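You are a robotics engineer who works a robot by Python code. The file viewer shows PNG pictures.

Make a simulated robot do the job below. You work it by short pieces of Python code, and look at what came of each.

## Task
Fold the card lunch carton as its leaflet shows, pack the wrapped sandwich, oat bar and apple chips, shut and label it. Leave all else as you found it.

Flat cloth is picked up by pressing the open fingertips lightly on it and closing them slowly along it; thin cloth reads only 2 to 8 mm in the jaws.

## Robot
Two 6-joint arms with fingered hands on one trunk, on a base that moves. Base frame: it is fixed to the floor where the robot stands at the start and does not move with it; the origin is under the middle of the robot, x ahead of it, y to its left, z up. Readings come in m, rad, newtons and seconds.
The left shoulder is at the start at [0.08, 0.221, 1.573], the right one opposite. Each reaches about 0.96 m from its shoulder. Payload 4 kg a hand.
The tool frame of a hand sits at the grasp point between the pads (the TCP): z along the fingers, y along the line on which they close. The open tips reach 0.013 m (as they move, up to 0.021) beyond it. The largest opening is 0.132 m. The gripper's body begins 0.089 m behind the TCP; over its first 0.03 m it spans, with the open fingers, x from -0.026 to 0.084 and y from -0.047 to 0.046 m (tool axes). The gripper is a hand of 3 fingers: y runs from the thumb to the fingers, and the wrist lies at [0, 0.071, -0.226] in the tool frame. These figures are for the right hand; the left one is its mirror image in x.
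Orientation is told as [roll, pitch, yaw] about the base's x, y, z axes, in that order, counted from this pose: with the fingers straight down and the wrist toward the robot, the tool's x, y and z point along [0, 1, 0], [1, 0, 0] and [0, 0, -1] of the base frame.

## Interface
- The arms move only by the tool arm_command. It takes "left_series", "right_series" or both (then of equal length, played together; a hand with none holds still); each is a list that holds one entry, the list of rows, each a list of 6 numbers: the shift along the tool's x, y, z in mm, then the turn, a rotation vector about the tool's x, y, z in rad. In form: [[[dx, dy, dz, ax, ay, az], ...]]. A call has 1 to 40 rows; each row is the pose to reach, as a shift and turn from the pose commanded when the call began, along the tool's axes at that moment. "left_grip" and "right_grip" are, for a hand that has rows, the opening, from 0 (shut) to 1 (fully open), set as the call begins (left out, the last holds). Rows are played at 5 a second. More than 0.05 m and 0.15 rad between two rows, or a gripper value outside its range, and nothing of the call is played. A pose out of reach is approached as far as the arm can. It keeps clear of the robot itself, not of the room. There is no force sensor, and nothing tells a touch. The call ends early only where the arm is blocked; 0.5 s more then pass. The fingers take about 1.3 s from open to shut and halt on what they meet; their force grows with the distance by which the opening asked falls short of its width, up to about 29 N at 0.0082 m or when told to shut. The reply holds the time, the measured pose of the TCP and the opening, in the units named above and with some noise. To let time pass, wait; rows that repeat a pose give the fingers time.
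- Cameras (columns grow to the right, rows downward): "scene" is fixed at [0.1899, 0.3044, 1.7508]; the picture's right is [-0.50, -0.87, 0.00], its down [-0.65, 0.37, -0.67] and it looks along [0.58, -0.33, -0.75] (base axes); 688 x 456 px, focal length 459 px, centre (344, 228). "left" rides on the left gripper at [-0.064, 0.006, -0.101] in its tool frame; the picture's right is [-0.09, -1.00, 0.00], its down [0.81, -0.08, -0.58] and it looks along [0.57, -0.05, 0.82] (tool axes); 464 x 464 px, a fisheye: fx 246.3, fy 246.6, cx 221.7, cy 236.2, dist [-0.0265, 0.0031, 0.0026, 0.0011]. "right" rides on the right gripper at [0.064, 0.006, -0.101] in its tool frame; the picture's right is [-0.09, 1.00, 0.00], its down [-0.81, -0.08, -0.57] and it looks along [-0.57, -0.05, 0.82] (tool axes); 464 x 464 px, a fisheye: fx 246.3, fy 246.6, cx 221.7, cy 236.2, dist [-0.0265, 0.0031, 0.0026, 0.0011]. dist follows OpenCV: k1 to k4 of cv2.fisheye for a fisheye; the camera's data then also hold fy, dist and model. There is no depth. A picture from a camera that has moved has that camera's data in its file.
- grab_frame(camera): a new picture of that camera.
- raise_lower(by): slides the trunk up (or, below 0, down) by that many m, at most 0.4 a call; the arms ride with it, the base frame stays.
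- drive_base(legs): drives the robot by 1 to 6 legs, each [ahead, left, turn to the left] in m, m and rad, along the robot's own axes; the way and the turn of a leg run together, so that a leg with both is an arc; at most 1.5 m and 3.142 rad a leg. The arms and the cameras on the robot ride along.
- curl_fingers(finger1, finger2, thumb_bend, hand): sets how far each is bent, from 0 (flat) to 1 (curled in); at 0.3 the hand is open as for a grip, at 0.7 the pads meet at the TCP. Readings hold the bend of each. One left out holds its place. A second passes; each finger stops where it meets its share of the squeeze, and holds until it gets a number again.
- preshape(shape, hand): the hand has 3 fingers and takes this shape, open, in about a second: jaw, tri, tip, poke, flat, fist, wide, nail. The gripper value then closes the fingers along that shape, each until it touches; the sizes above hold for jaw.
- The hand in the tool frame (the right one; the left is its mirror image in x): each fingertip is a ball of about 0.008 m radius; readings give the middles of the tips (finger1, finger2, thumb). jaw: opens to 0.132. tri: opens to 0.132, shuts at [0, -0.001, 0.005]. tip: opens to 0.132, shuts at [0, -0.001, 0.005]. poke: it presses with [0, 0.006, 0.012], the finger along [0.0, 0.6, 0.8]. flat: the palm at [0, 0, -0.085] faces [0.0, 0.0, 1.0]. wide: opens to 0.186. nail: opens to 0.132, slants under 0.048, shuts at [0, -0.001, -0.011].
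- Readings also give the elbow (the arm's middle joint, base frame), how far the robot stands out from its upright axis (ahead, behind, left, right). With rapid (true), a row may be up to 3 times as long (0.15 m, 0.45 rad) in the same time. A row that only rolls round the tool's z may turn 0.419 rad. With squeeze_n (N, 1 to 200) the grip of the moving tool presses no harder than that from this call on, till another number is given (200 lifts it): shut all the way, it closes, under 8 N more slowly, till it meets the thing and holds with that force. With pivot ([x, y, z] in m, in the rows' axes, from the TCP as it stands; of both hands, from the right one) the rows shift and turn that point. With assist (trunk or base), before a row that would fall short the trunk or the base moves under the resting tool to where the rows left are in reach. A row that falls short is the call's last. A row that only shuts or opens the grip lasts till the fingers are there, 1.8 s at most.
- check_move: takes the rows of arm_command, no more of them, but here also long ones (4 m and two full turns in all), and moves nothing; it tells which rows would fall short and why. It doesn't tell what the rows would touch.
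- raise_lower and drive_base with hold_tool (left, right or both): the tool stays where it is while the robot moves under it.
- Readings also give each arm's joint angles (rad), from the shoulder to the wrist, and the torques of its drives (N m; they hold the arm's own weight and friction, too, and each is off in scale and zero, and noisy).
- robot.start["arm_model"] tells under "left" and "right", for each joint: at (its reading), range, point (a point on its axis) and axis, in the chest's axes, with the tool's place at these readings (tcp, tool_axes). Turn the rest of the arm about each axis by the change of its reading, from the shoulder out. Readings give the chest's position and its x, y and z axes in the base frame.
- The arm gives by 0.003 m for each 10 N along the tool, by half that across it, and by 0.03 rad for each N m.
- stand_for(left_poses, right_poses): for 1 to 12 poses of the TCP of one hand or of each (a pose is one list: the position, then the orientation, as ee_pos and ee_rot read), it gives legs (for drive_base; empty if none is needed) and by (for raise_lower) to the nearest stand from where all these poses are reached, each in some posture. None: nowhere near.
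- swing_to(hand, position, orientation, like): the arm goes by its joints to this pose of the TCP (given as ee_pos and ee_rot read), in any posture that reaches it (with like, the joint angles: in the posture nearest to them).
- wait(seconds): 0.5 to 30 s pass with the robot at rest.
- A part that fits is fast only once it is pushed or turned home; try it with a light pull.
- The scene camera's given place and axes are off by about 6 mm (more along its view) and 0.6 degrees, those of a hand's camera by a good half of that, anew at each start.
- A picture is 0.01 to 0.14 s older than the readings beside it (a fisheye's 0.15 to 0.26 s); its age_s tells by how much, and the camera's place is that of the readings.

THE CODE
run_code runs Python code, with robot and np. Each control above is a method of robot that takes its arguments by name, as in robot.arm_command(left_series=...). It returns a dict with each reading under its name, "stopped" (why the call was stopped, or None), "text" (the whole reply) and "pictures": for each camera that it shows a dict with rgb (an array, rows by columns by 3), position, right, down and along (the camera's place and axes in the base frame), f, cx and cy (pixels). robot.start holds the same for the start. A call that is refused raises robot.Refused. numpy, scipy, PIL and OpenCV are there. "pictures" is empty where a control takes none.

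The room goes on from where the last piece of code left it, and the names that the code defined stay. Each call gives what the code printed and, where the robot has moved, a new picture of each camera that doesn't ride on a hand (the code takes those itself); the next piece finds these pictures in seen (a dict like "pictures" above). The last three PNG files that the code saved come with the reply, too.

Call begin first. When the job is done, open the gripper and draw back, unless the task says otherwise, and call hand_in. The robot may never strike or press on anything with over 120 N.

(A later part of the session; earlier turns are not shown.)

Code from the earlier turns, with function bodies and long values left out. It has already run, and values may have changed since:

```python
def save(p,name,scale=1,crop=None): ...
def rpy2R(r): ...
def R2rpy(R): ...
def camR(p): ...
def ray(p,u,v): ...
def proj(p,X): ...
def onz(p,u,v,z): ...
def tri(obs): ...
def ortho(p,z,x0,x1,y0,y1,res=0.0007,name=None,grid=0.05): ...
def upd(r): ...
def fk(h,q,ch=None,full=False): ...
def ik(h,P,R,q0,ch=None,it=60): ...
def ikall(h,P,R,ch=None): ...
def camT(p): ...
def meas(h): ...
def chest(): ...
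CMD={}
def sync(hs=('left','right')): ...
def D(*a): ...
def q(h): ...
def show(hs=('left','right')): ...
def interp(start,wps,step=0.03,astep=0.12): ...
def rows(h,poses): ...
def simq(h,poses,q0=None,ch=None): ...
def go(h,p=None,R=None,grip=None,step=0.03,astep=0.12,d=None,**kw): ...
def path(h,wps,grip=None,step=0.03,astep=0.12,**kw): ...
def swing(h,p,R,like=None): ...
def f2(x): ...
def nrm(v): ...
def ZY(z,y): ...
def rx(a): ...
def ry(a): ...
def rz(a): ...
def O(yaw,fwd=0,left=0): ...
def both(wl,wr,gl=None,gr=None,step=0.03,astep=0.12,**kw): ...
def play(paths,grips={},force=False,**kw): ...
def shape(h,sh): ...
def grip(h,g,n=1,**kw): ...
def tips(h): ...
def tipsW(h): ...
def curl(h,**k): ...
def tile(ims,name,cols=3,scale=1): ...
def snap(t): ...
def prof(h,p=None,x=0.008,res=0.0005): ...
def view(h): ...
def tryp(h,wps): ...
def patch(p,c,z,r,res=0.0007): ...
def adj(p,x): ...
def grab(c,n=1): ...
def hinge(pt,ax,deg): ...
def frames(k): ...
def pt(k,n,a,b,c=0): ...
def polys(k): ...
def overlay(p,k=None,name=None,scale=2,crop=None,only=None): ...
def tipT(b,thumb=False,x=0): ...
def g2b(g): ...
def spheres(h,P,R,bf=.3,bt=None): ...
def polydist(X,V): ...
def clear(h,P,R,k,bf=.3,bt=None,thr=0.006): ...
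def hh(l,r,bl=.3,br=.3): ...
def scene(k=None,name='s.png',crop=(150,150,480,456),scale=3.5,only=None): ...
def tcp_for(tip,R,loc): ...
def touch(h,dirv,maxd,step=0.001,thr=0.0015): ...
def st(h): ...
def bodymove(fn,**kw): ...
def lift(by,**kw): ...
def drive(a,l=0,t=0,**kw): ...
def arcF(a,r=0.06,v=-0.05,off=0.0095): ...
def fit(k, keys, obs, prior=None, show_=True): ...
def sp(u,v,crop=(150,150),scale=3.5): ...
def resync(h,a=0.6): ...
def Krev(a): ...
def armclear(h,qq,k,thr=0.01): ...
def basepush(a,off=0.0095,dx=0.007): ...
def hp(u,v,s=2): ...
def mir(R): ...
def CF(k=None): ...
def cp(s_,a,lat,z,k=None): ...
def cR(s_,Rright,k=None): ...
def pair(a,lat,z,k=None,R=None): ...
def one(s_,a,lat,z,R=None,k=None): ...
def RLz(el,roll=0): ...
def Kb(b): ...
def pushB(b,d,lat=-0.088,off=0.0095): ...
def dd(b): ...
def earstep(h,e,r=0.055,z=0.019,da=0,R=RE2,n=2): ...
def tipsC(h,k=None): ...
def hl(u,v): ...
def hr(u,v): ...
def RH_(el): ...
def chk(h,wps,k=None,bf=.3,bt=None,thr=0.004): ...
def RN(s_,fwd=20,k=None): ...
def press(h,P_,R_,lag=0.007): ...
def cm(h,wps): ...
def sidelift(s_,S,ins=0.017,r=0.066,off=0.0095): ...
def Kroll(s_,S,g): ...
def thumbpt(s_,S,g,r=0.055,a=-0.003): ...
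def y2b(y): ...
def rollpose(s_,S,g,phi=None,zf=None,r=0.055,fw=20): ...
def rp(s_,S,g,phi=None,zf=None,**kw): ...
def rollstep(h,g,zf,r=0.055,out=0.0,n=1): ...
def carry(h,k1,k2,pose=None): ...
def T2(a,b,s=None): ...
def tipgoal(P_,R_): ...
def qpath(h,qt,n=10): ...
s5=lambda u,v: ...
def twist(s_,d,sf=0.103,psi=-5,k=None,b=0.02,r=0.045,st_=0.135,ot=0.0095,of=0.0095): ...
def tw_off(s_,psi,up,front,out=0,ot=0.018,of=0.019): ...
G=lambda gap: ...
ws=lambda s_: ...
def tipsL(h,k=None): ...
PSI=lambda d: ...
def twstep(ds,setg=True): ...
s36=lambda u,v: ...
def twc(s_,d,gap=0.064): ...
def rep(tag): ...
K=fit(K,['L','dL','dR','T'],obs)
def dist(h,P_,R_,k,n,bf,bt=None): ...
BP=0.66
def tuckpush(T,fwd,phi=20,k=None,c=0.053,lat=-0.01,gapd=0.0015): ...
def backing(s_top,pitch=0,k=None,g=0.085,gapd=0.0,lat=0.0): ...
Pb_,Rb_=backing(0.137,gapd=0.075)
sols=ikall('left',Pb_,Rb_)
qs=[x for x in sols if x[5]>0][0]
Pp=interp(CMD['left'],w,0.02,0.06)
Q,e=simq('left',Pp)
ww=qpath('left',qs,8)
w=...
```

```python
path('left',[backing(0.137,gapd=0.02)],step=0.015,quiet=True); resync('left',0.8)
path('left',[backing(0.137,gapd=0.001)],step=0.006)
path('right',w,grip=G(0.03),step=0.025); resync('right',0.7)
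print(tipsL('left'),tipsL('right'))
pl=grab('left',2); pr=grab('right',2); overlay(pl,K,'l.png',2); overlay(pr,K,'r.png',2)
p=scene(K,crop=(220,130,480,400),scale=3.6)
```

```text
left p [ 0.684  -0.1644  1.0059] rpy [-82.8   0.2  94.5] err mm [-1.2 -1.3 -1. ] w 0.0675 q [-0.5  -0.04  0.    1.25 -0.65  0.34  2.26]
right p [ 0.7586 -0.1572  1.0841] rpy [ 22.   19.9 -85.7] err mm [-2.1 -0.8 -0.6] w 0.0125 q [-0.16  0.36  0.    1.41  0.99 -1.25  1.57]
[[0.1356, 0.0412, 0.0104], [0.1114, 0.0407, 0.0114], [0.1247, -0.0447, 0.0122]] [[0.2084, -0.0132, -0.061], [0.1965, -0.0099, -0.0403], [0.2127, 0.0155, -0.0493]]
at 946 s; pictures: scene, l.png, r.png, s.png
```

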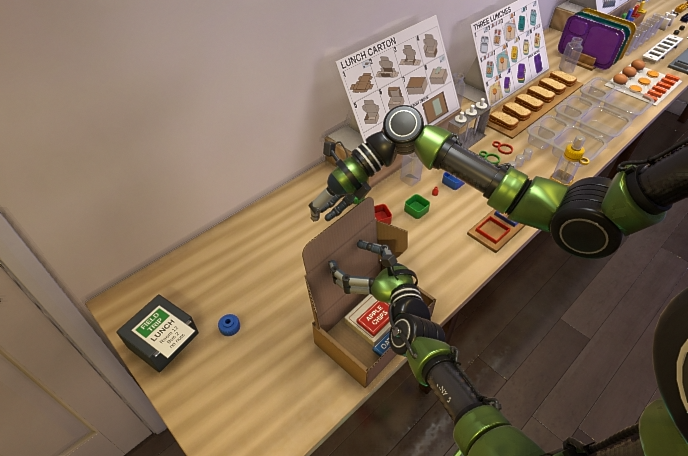

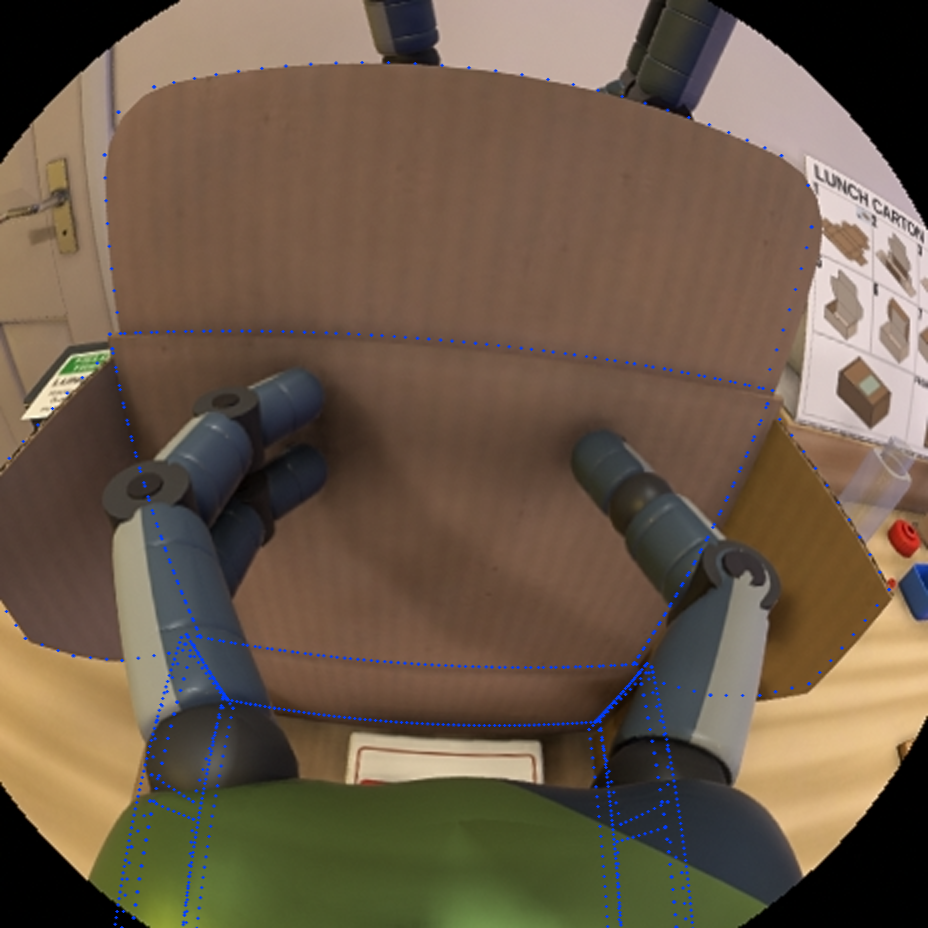

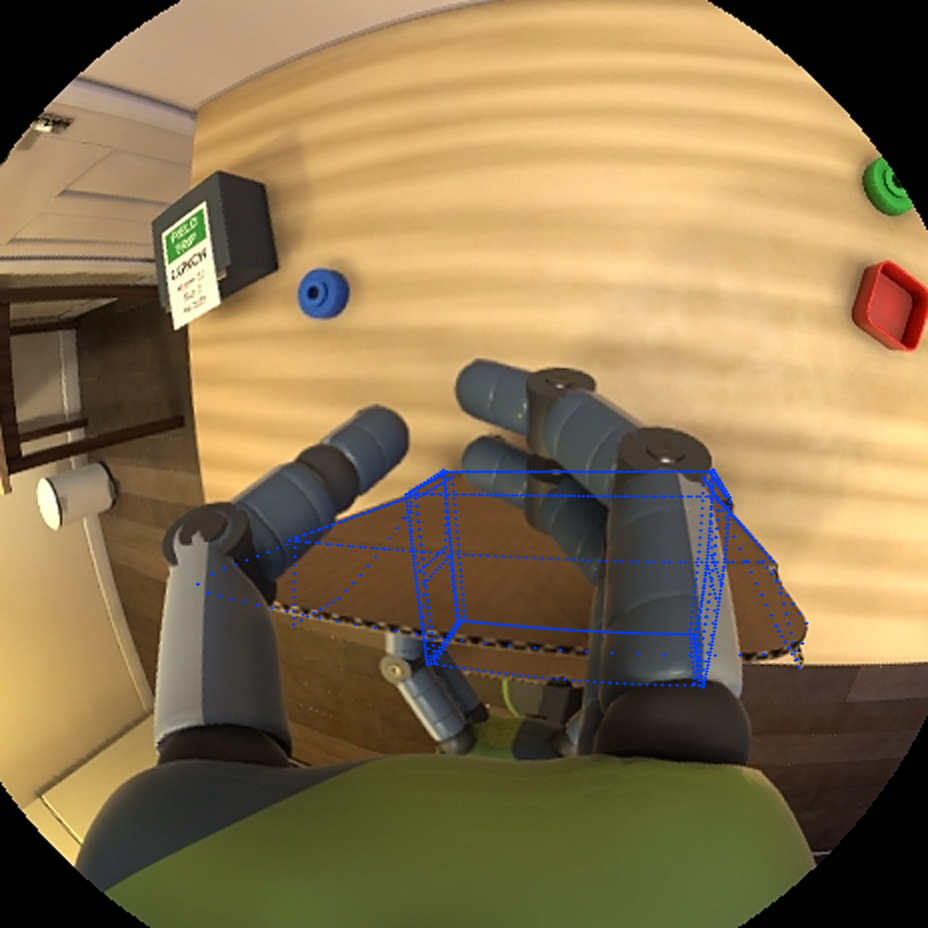

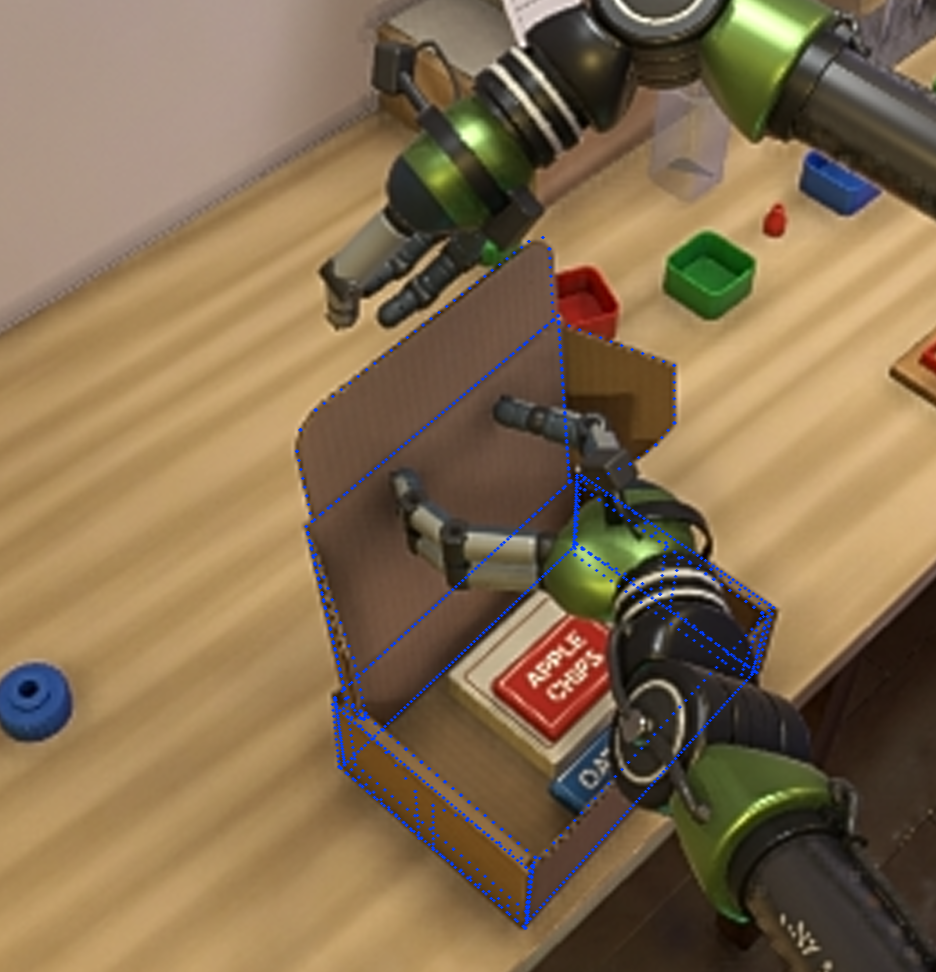

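```python
FW=lambda T: float(np.interp(T,[-8,0,20,45,75,102],[22,20,18,16,12,8]))
tp=lambda T,k=None: tuckpush(T,FW(T),k=k,lat=0.02)[:2]
path('right',[tp(-8)],step=0.01,quiet=True)
path('right',[tp(T) for T in (0,10,20,30,40,45)],step=0.005,astep=0.05)
print(tipsL('left'),tipsL('right'))
Kd=dict(K,T=45)
pl=grab('left',2); pr=grab('right',2); overlay(pl,Kd,'l.png',2); overlay(pr,Kd,'r.png',2)
p=scene(Kd,crop=(220,130,480,400),scale=3.6)
```

```text
right p [ 0.6878 -0.1312  1.0914] rpy [ 16.2  20.1 -85.3] err mm [1.4 0.4 1.7] w 0.0124 q [-0.23  0.25  0.    1.6   0.95 -1.32  1.75]
[[0.1348, 0.0408, 0.0132], [0.1106, 0.0401, 0.0128], [0.1238, -0.0446, 0.0128]] [[0.2057, 0.0187, 0.0077], [0.1957, 0.0211, 0.0296], [0.211, 0.0469, 0.0201]]
at 952 s; pictures: scene, l.png, r.png, s.png
```

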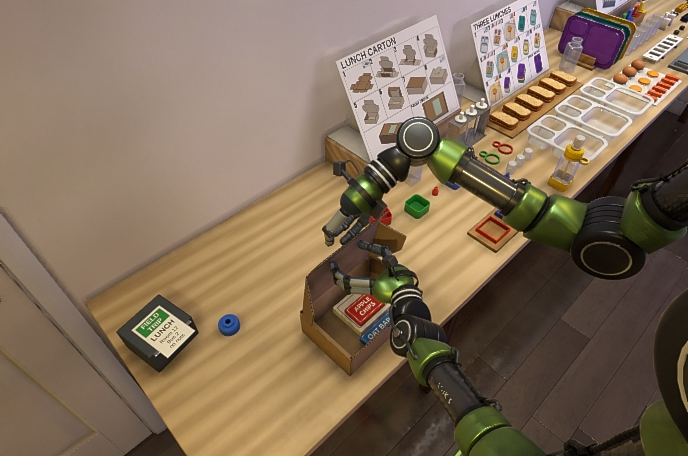

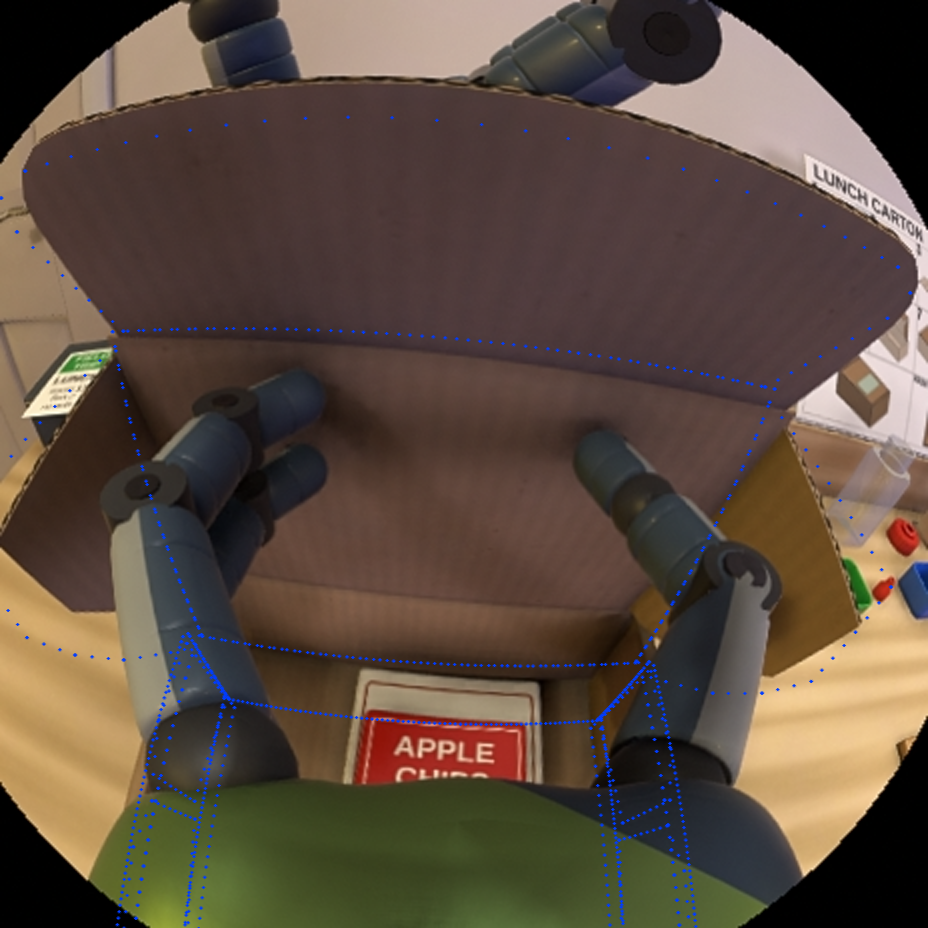

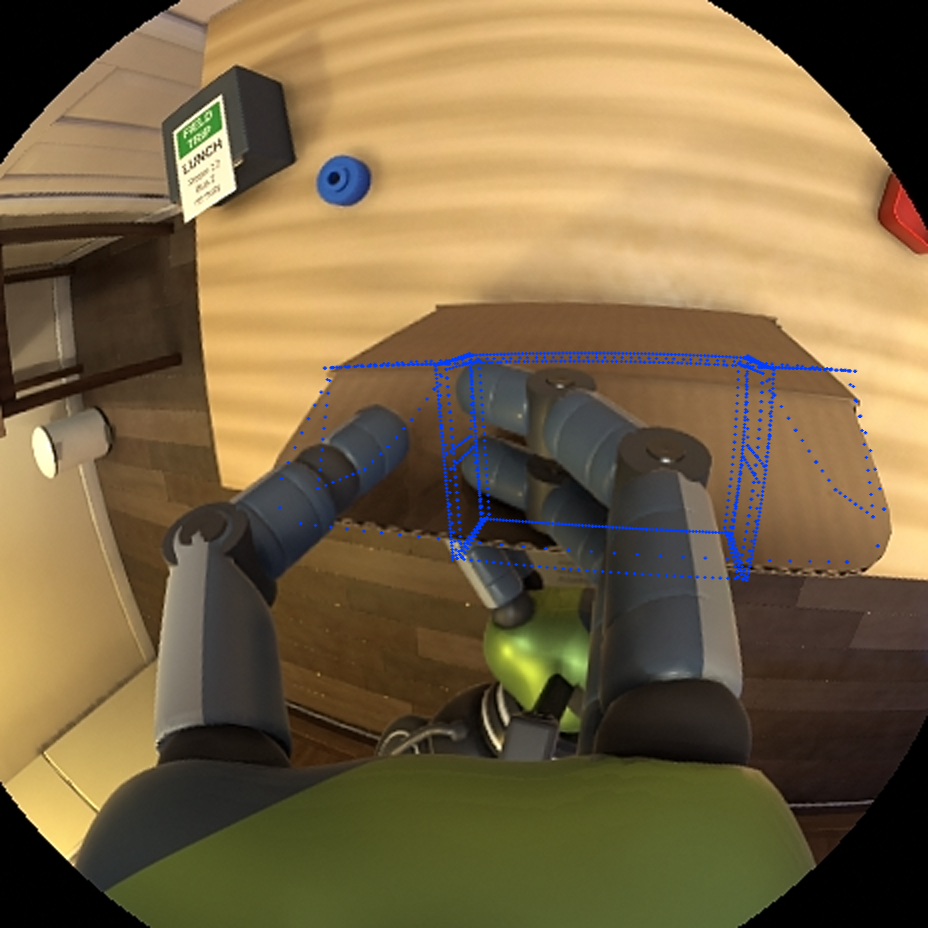

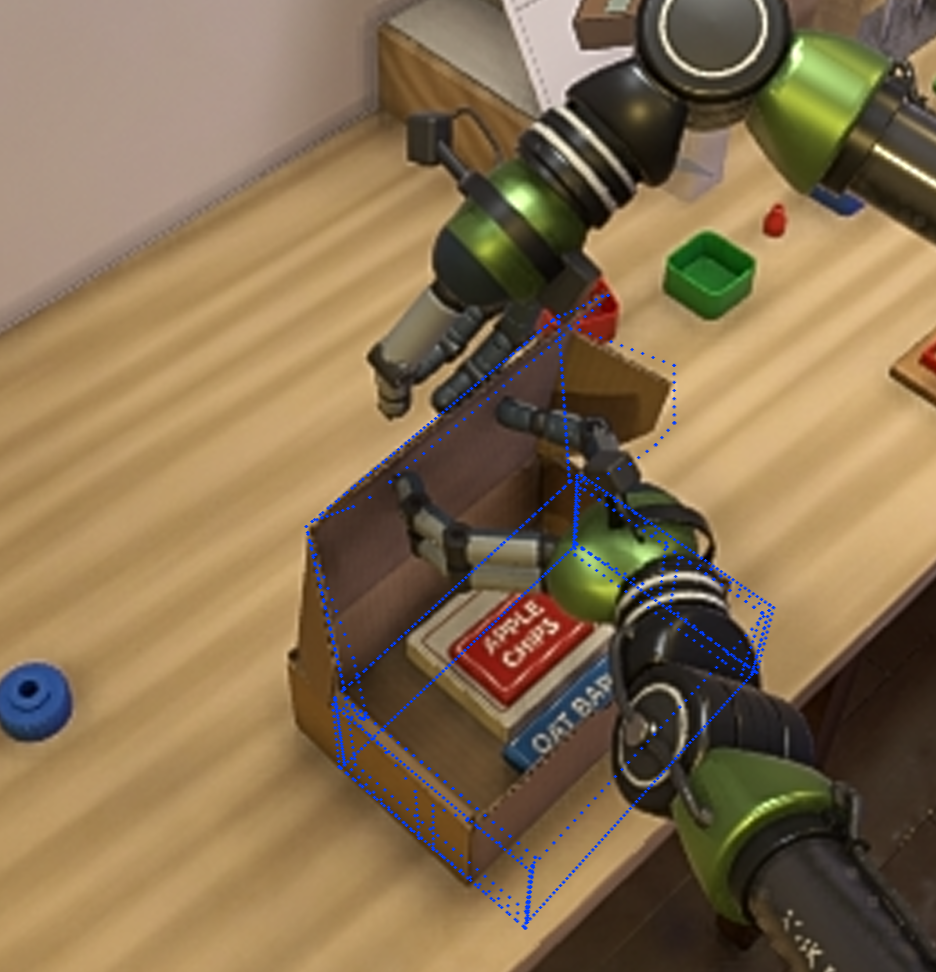

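```python
obs=[(p,'base',(-0.078,0.119),s36(468,884)),(p,'SL',(-0.078,0.1953),s36(470,822)),(p,'SL',(0.078,0.1953),s36(289,655)),(p,'base',(0.078,0.119),s36(295,726)),
(p,'dR',(0.2745,-0.177),s36(671,383)),(p,'dR',(0.2245,-0.177),s36(655,432)),(pl,'dR',(0.2745,-0.177),hp(860,622)),(pl,'dR',(0.2245,-0.177),hp(772,677)),(pl,'dL',(0.2245,0.177),hp(74,610)),(pl,'dL',(0.2745,0.177),hp(0,545)),
(pl,'T',((0.3785,0.08),(0.3785,-0.08)),hp(400,80)),(pl,'T',((0.3785,0.08),(0.3785,-0.08)),hp(700,140)),(pr,'T',((0.3785,0.08),(0.3785,-0.08)),hp(400,534)),(pr,'T',((0.3785,0.08),(0.3785,-0.08)),hp(800,572)),
(pr,'B',(0.156,0.1145),hp(436,307)),(pr,'B',(0.156,-0.1145),hp(777,319)),(pr,'L',(0.3055,-0.1065),hp(853,397)),(pl,'L',(0.3055,0.1065),hp(117,336))]
K=fit(dict(K,T=30,L=12,x=0.65),['x','y','yaw','L','dL','dR','T'],obs)
overlay(pl,K,'l.png',2); overlay(p,K,'s.png',3.6,(220,130,480,400)); print(tipsL('left'),tipsL('right'))
```

```text
{'x': 0.6422, 'y': -0.1666, 'yaw': 2.1912, 'L': 11.2623, 'dL': 61.9159, 'dR': 61.9694, 'T': 19.5412} res [ 0.2  0.8  0.3  1.3 -0.1  1.5  0.3 -0.3  0.8  1.   0.4 -0.5 -0.2  1.9  1.8 -0.6 -0.9  0.9 -0.6  0.1 -2.2 -0.8  2.6  1.5  0.7 -0.6 -1.2 -0.8  1.8  1.  -1.1
  0.2]
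[[0.1392, 0.0427, 0.0121], [0.1158, 0.0419, 0.0186], [0.1279, -0.0426, 0.0116]] [[0.2054, 0.0212, -0.0142], [0.2021, 0.0227, 0.0097], [0.2142, 0.0489, -0.0028]]
at 952 s; pictures: l.png, s.png
```

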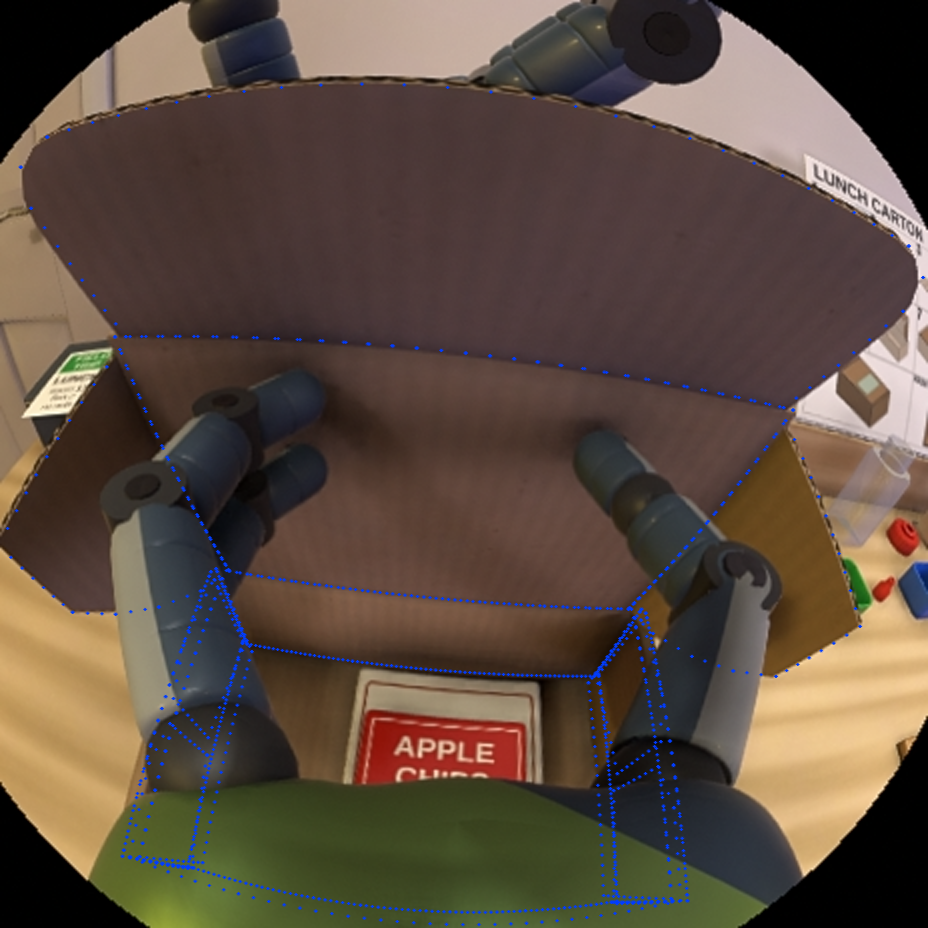

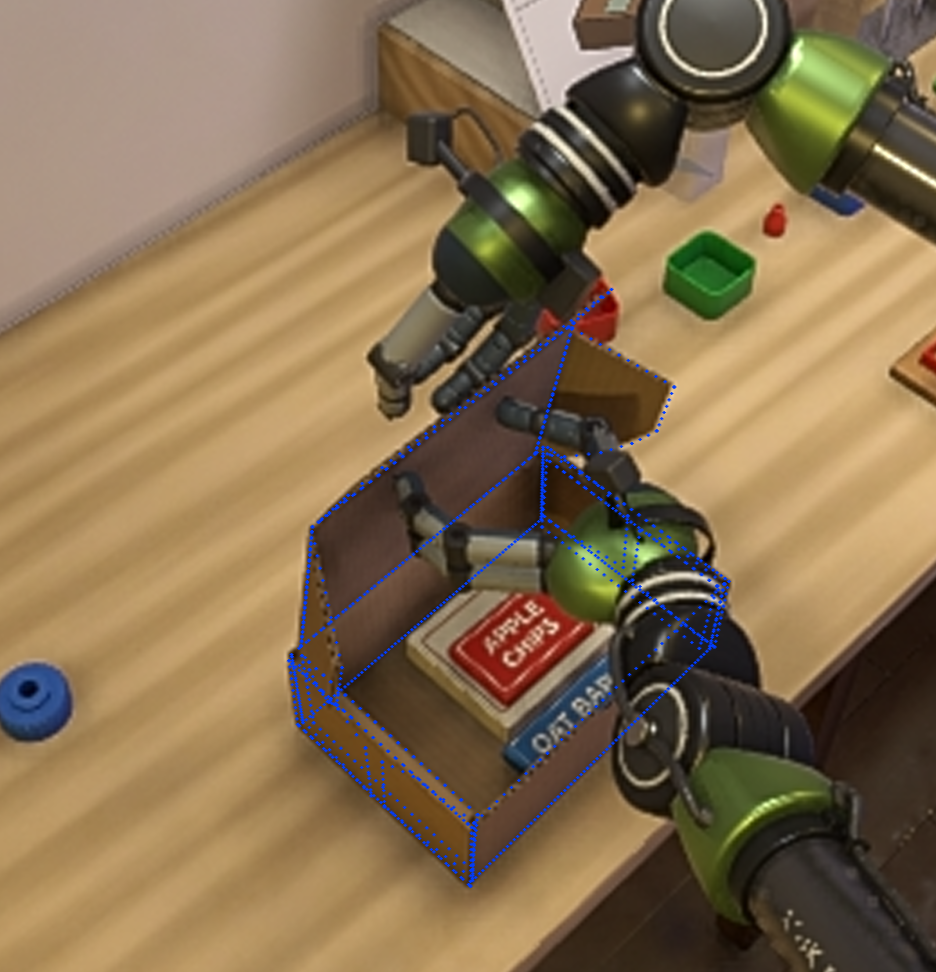

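```python
FW=lambda T: float(np.interp(T,[20,45,75,102],[16,14,10,6]))
print(tp(22)[0],CMD['right'][0])
for T in (40,60): print(clear('left',*CMD['left'],dict(K,T=T),.5,.5,0.01),hh(CMD['left'],tp(T),.5,BP))
path('right',[tp(T) for T in (26,34,42,50,58)],step=0.005,astep=0.05)
print(tipsL('left'),tipsL('right'))
Kd=dict(K,T=58)
pl=grab('left',2); pr=grab('right',2); overlay(pl,Kd,'l.png',2); overlay(pr,Kd,'r.png',2)
p=scene(Kd,crop=(220,130,480,400),scale=3.6)
```

```text
[ 0.687  -0.1335  1.0915] [ 0.6864 -0.1316  1.0897]
{'L': ('f1tip', 1), 'T': ('f1tip', 5)} (40, 'cam', 'f2p')
{'L': ('f1tip', 1), 'T': ('f1tip', 4)} (27, 'f1p', 'f2tip')
right p [ 0.6636 -0.1342  1.0732] rpy [ 12.5  20.1 -87.7] err mm [1.9 0.1 3.3] w 0.0122 q [-0.24  0.2   0.    1.62  0.95 -1.31  1.79]
[[0.1385, 0.0461, 0.0124], [0.1152, 0.0453, 0.019], [0.1271, -0.0395, 0.0131]] [[0.1907, 0.0188, 0.0135], [0.1888, 0.0208, 0.0375], [0.2, 0.0468, 0.0238]]
at 954 s; pictures: scene, l.png, r.png, s.png
```

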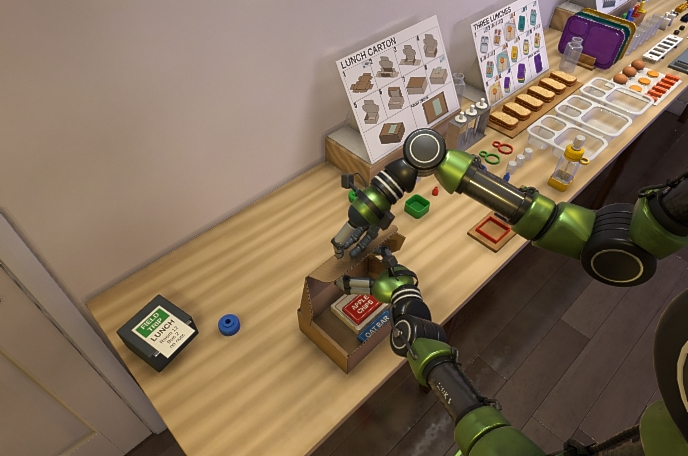

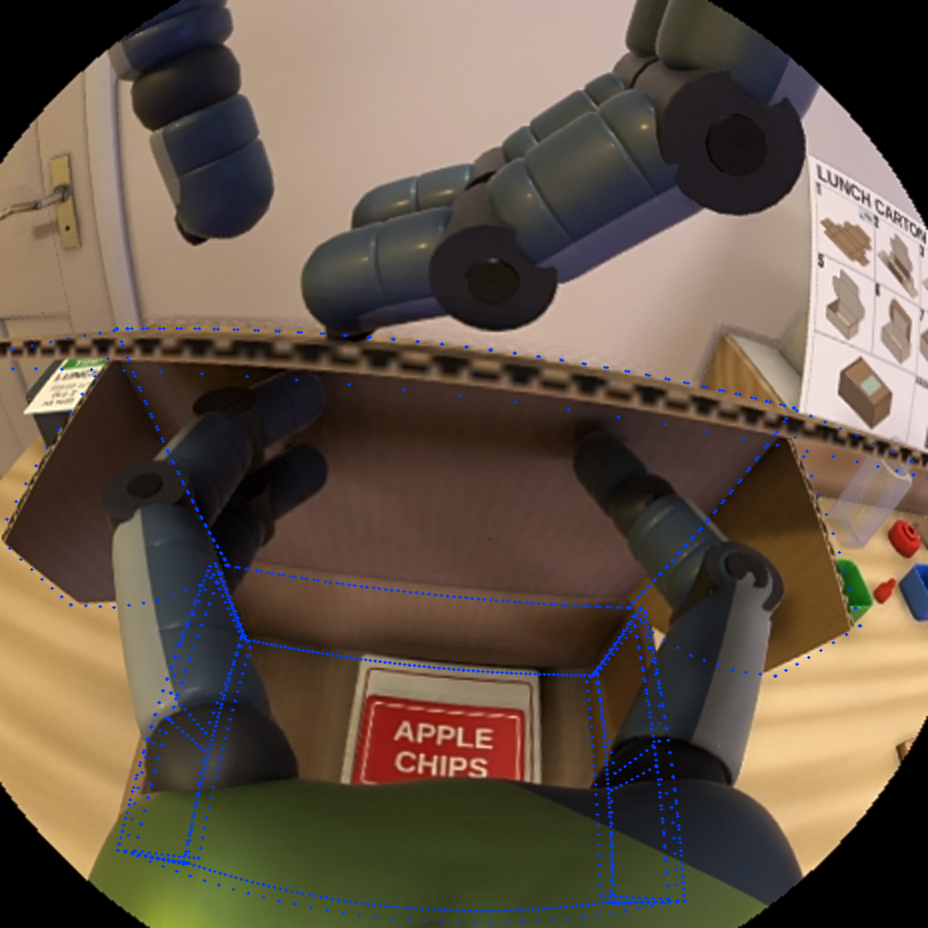

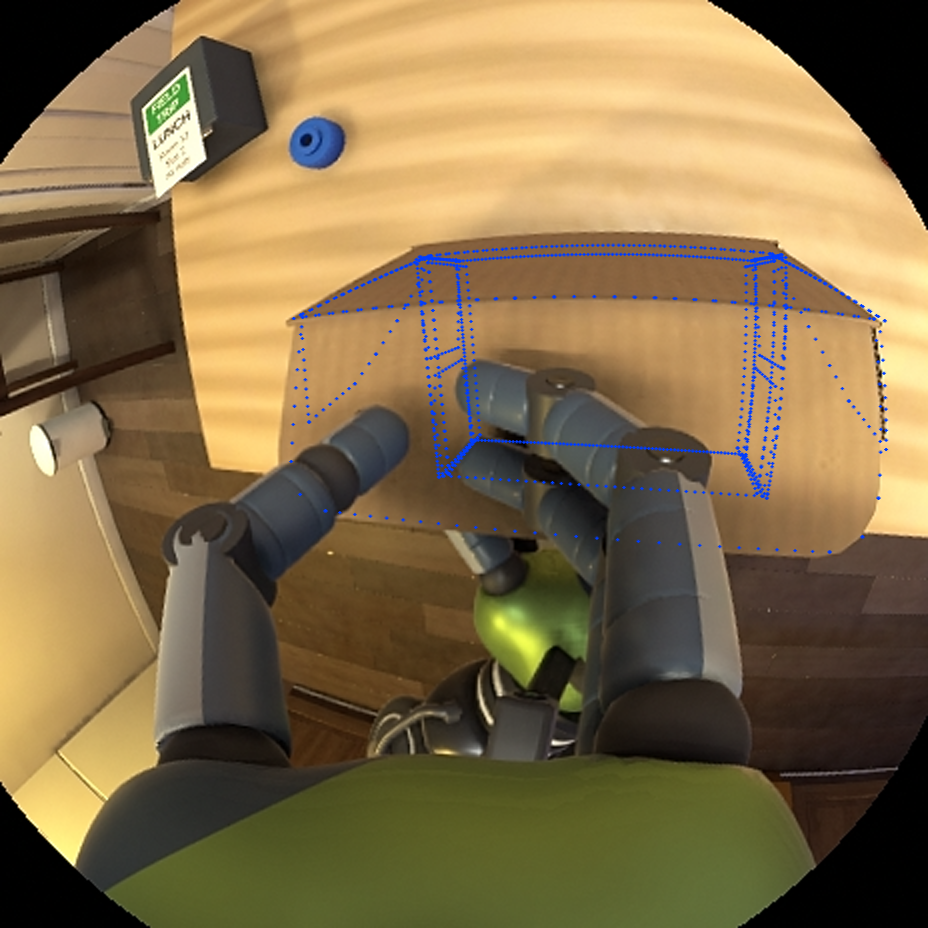

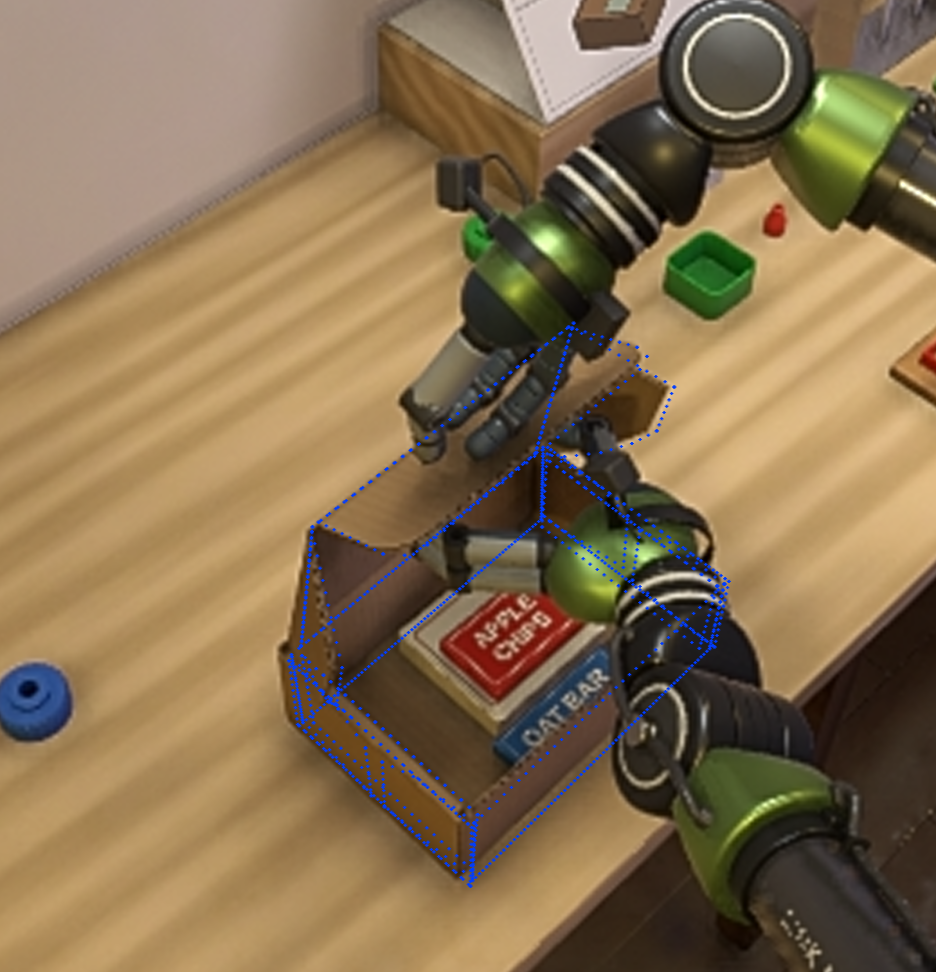

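```python
K.update(x=0.6475,y=-0.1635,L=13.5,T=56,yaw=2.2)
def backing2(s_top,fwd,k=None,g=0.085,gapd=0.0,lat=0.0):
    k=k or K; R=cR(1,O(-90,fwd),k); b_=y2b(g/2)
    return tcp_for(pt(k,'L',0.156+s_top,lat+g/2,0.0095+gapd),R,tipT(b_,False,-0.012)),R
print(tipsL('left'))
plan=[(58,0.136,84),(66,0.125,88),(75,0.115,92),(85,0.108,95),(93,0.104,97),(101,0.102,98)]
for T,s_top,f_ in plan:
    B__=backing2(s_top,f_,gapd=0.002); print(T,clear('left',*B__,dict(K,T=T),.5,.5,0.012),hh(B__,tp(T),.5,BP),ik('left',*B__,q('left'))[0].round(2))
```

```text
[[0.14, 0.0432, 0.0123], [0.1169, 0.0424, 0.0197], [0.1286, -0.0424, 0.0134]]
58 {'L': ('f1tip', 3), 'T': ('f1tip', 10)} (32, 'f1p', 'f2tip') [-0.47 -0.04  0.    1.21 -0.72  0.41  2.3 ]
66 {'L': ('f1tip', 3)} (34, 'cam', 'f2d') [-0.46  0.02  0.    1.06 -0.54  0.53  2.07]
75 {'L': ('f1tip', 3)} (34, 'cam', 'f2d') [-0.46  0.08  0.    0.88 -0.44  0.68  1.91]
85 {'L': ('f1tip', 3)} (35, 'cam', 'f2d') [-0.46  0.16  0.    0.71 -0.38  0.81  1.8 ]
93 {'L': ('f1tip', 3)} (36, 'cam', 'f2d') [-0.45  0.22  0.    0.57 -0.35  0.91  1.74]
101 {'L': ('f1tip', 3)} (36, 'cam', 'f2d') [-0.45  0.27  0.    0.46 -0.34  0.98  1.7 ]
at 954 s; pictures: none, as the robot has not moved
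```

```python
for T,s_top,f_ in plan[1:]:
    both([backing2(s_top,f_,gapd=0.002)],[tp(T)],step=0.005,astep=0.04,quiet=True)
print(tipsL('left'),tipsL('right'))
Kd=dict(K,T=101)
pl=grab('left',2); pr=grab('right',2); overlay(pl,Kd,'l.png',2); overlay(pr,Kd,'r.png',2)
p=scene(Kd,crop=(220,130,480,400),scale=3.6)
```

```text
[[0.1003, 0.0416, 0.0126], [0.0767, 0.0415, 0.0142], [0.0891, -0.0433, 0.0149]] [[0.1577, 0.0208, 0.031], [0.1578, 0.0191, 0.0546], [0.1688, 0.0472, 0.0404]]
at 960 s; pictures: scene, l.png, r.png, s.png
```

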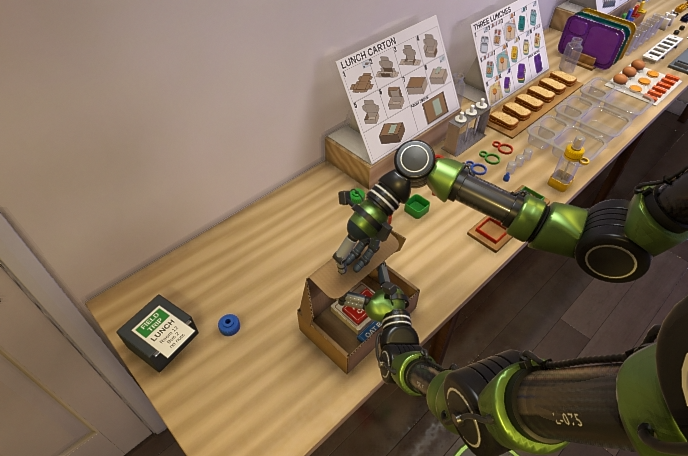

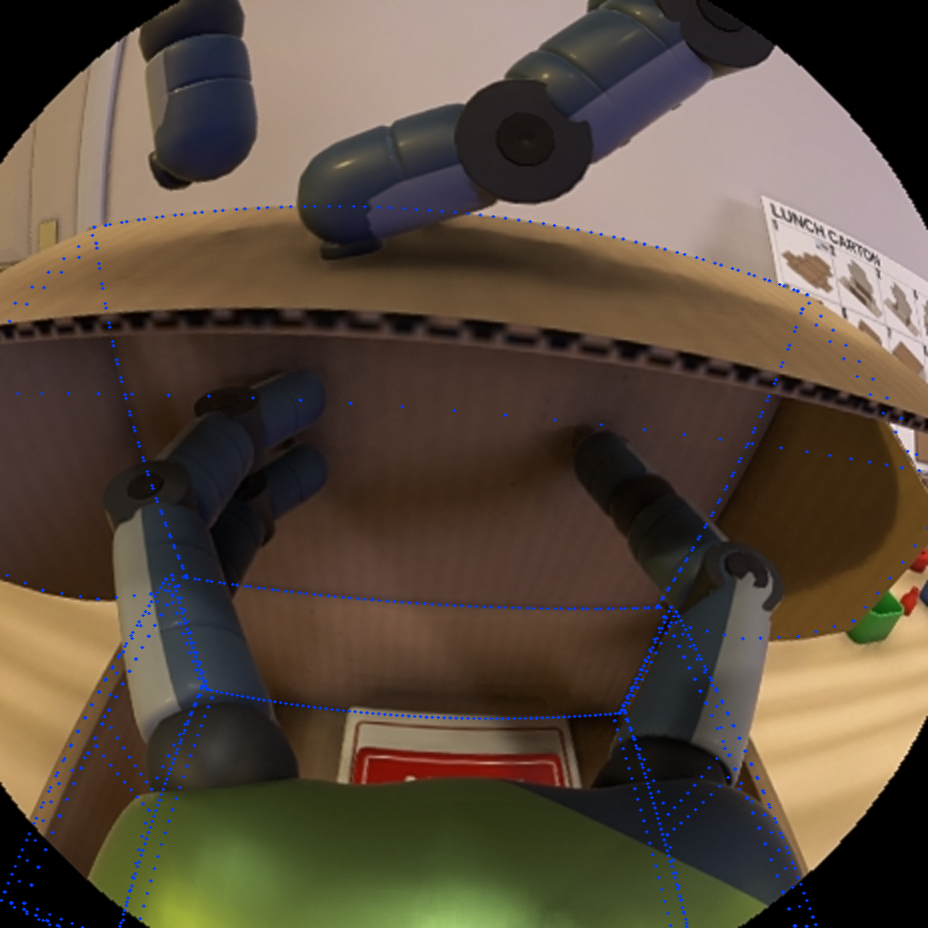

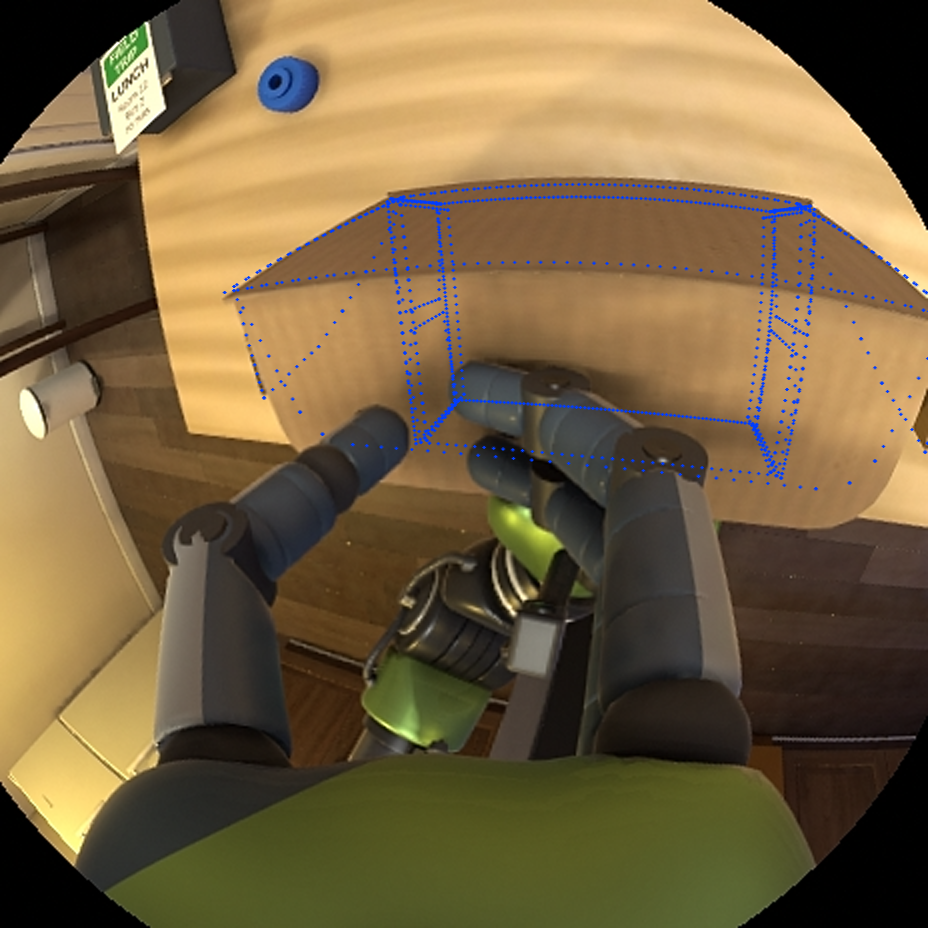

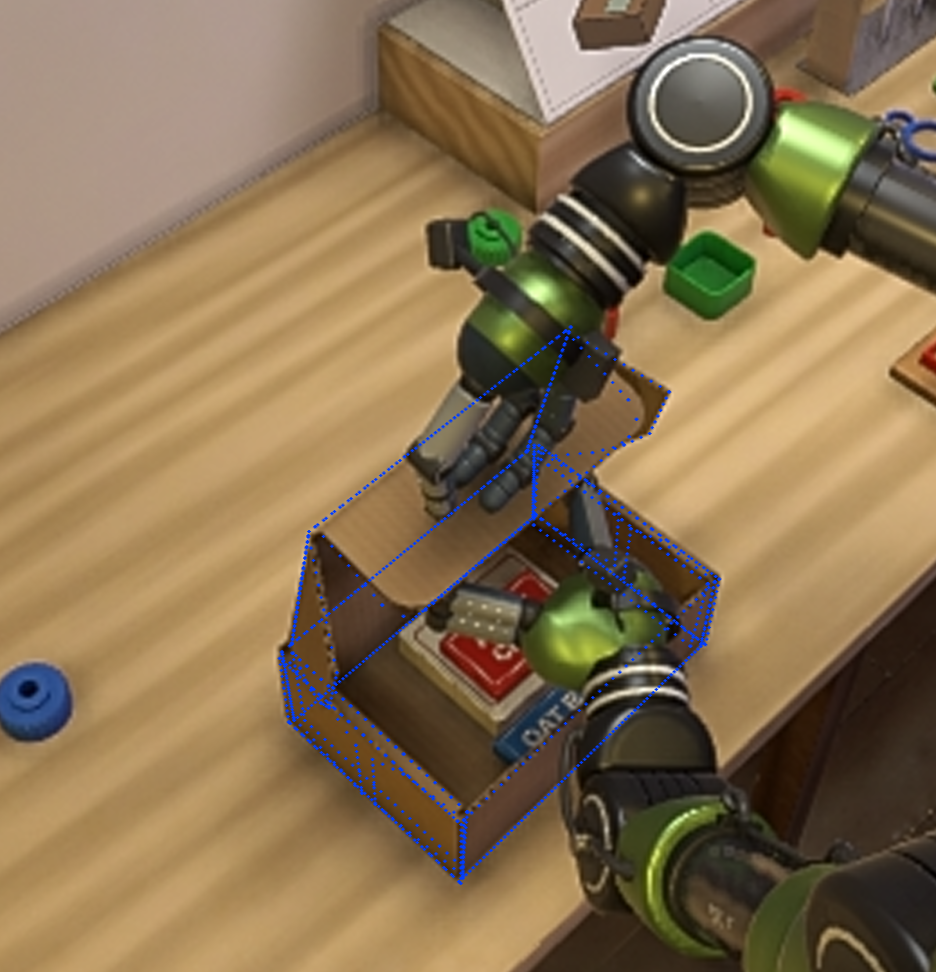

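```python
path('right',[tp(109)],step=0.004,astep=0.04,quiet=True); print(tipsL('right'))
pl=grab('left',2); print(fit(K,['T'],[(pl,'T',((0.3785,0.08),(0.3785,-0.08)),hp(460,400))],show_=False)['T']); overlay(pl,dict(K,T=101),'l0.png',2)
path('right',[tp(T) for T in (95,80,65,52)],step=0.008,astep=0.06,quiet=True)
go('right',d=[0.0,-0.02,0.05],step=0.015,quiet=True)
K.update(T=64,L=3)
w=[backing2(0.112,92,gapd=0.03,k=dict(K,L=13.5)),backing2(0.125,85,gapd=0.09,k=dict(K,L=13.5))]
chk('left',w,dict(K,L=13.5),.5,.5,0.01); path('left',w,step=0.012)
go('right',cp(-1,-0.03,0.2,0.33),cR(-1,O(-90,40,15)),step=0.025)
robot.wait(seconds=0.5)
pl=grab('left',2); pr=grab('right',2); overlay(pr,K,'r.png',2)
p=scene(K,crop=(220,130,480,400),scale=3.6)
```

```text
[[0.1542, 0.0208, 0.0321], [0.1544, 0.0206, 0.0565], [0.1652, 0.0472, 0.0416]]
99.3417
left ik 0.0 [-0.61 -0.17  0.    1.23 -0.28  0.46  1.87] min q2 -0.17 {}
left p [ 0.5984 -0.1655  0.97  ] rpy [-85.    0.1  92.4] err mm [-0.1 -0.1 -2.1] w 0.0676 q [-0.61 -0.18  0.    1.24 -0.27  0.46  1.87]
right p [ 0.6254 -0.3645  1.1307] rpy [ 39.7  15.1 -87.9] err mm [ 0.2  0.1 -0.8] w 0.0116 q [ 0.29 -0.17  0.    2.12  1.08 -1.46  1.3 ]
at 971 s; pictures: scene, l0.png, r.png, s.png
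```

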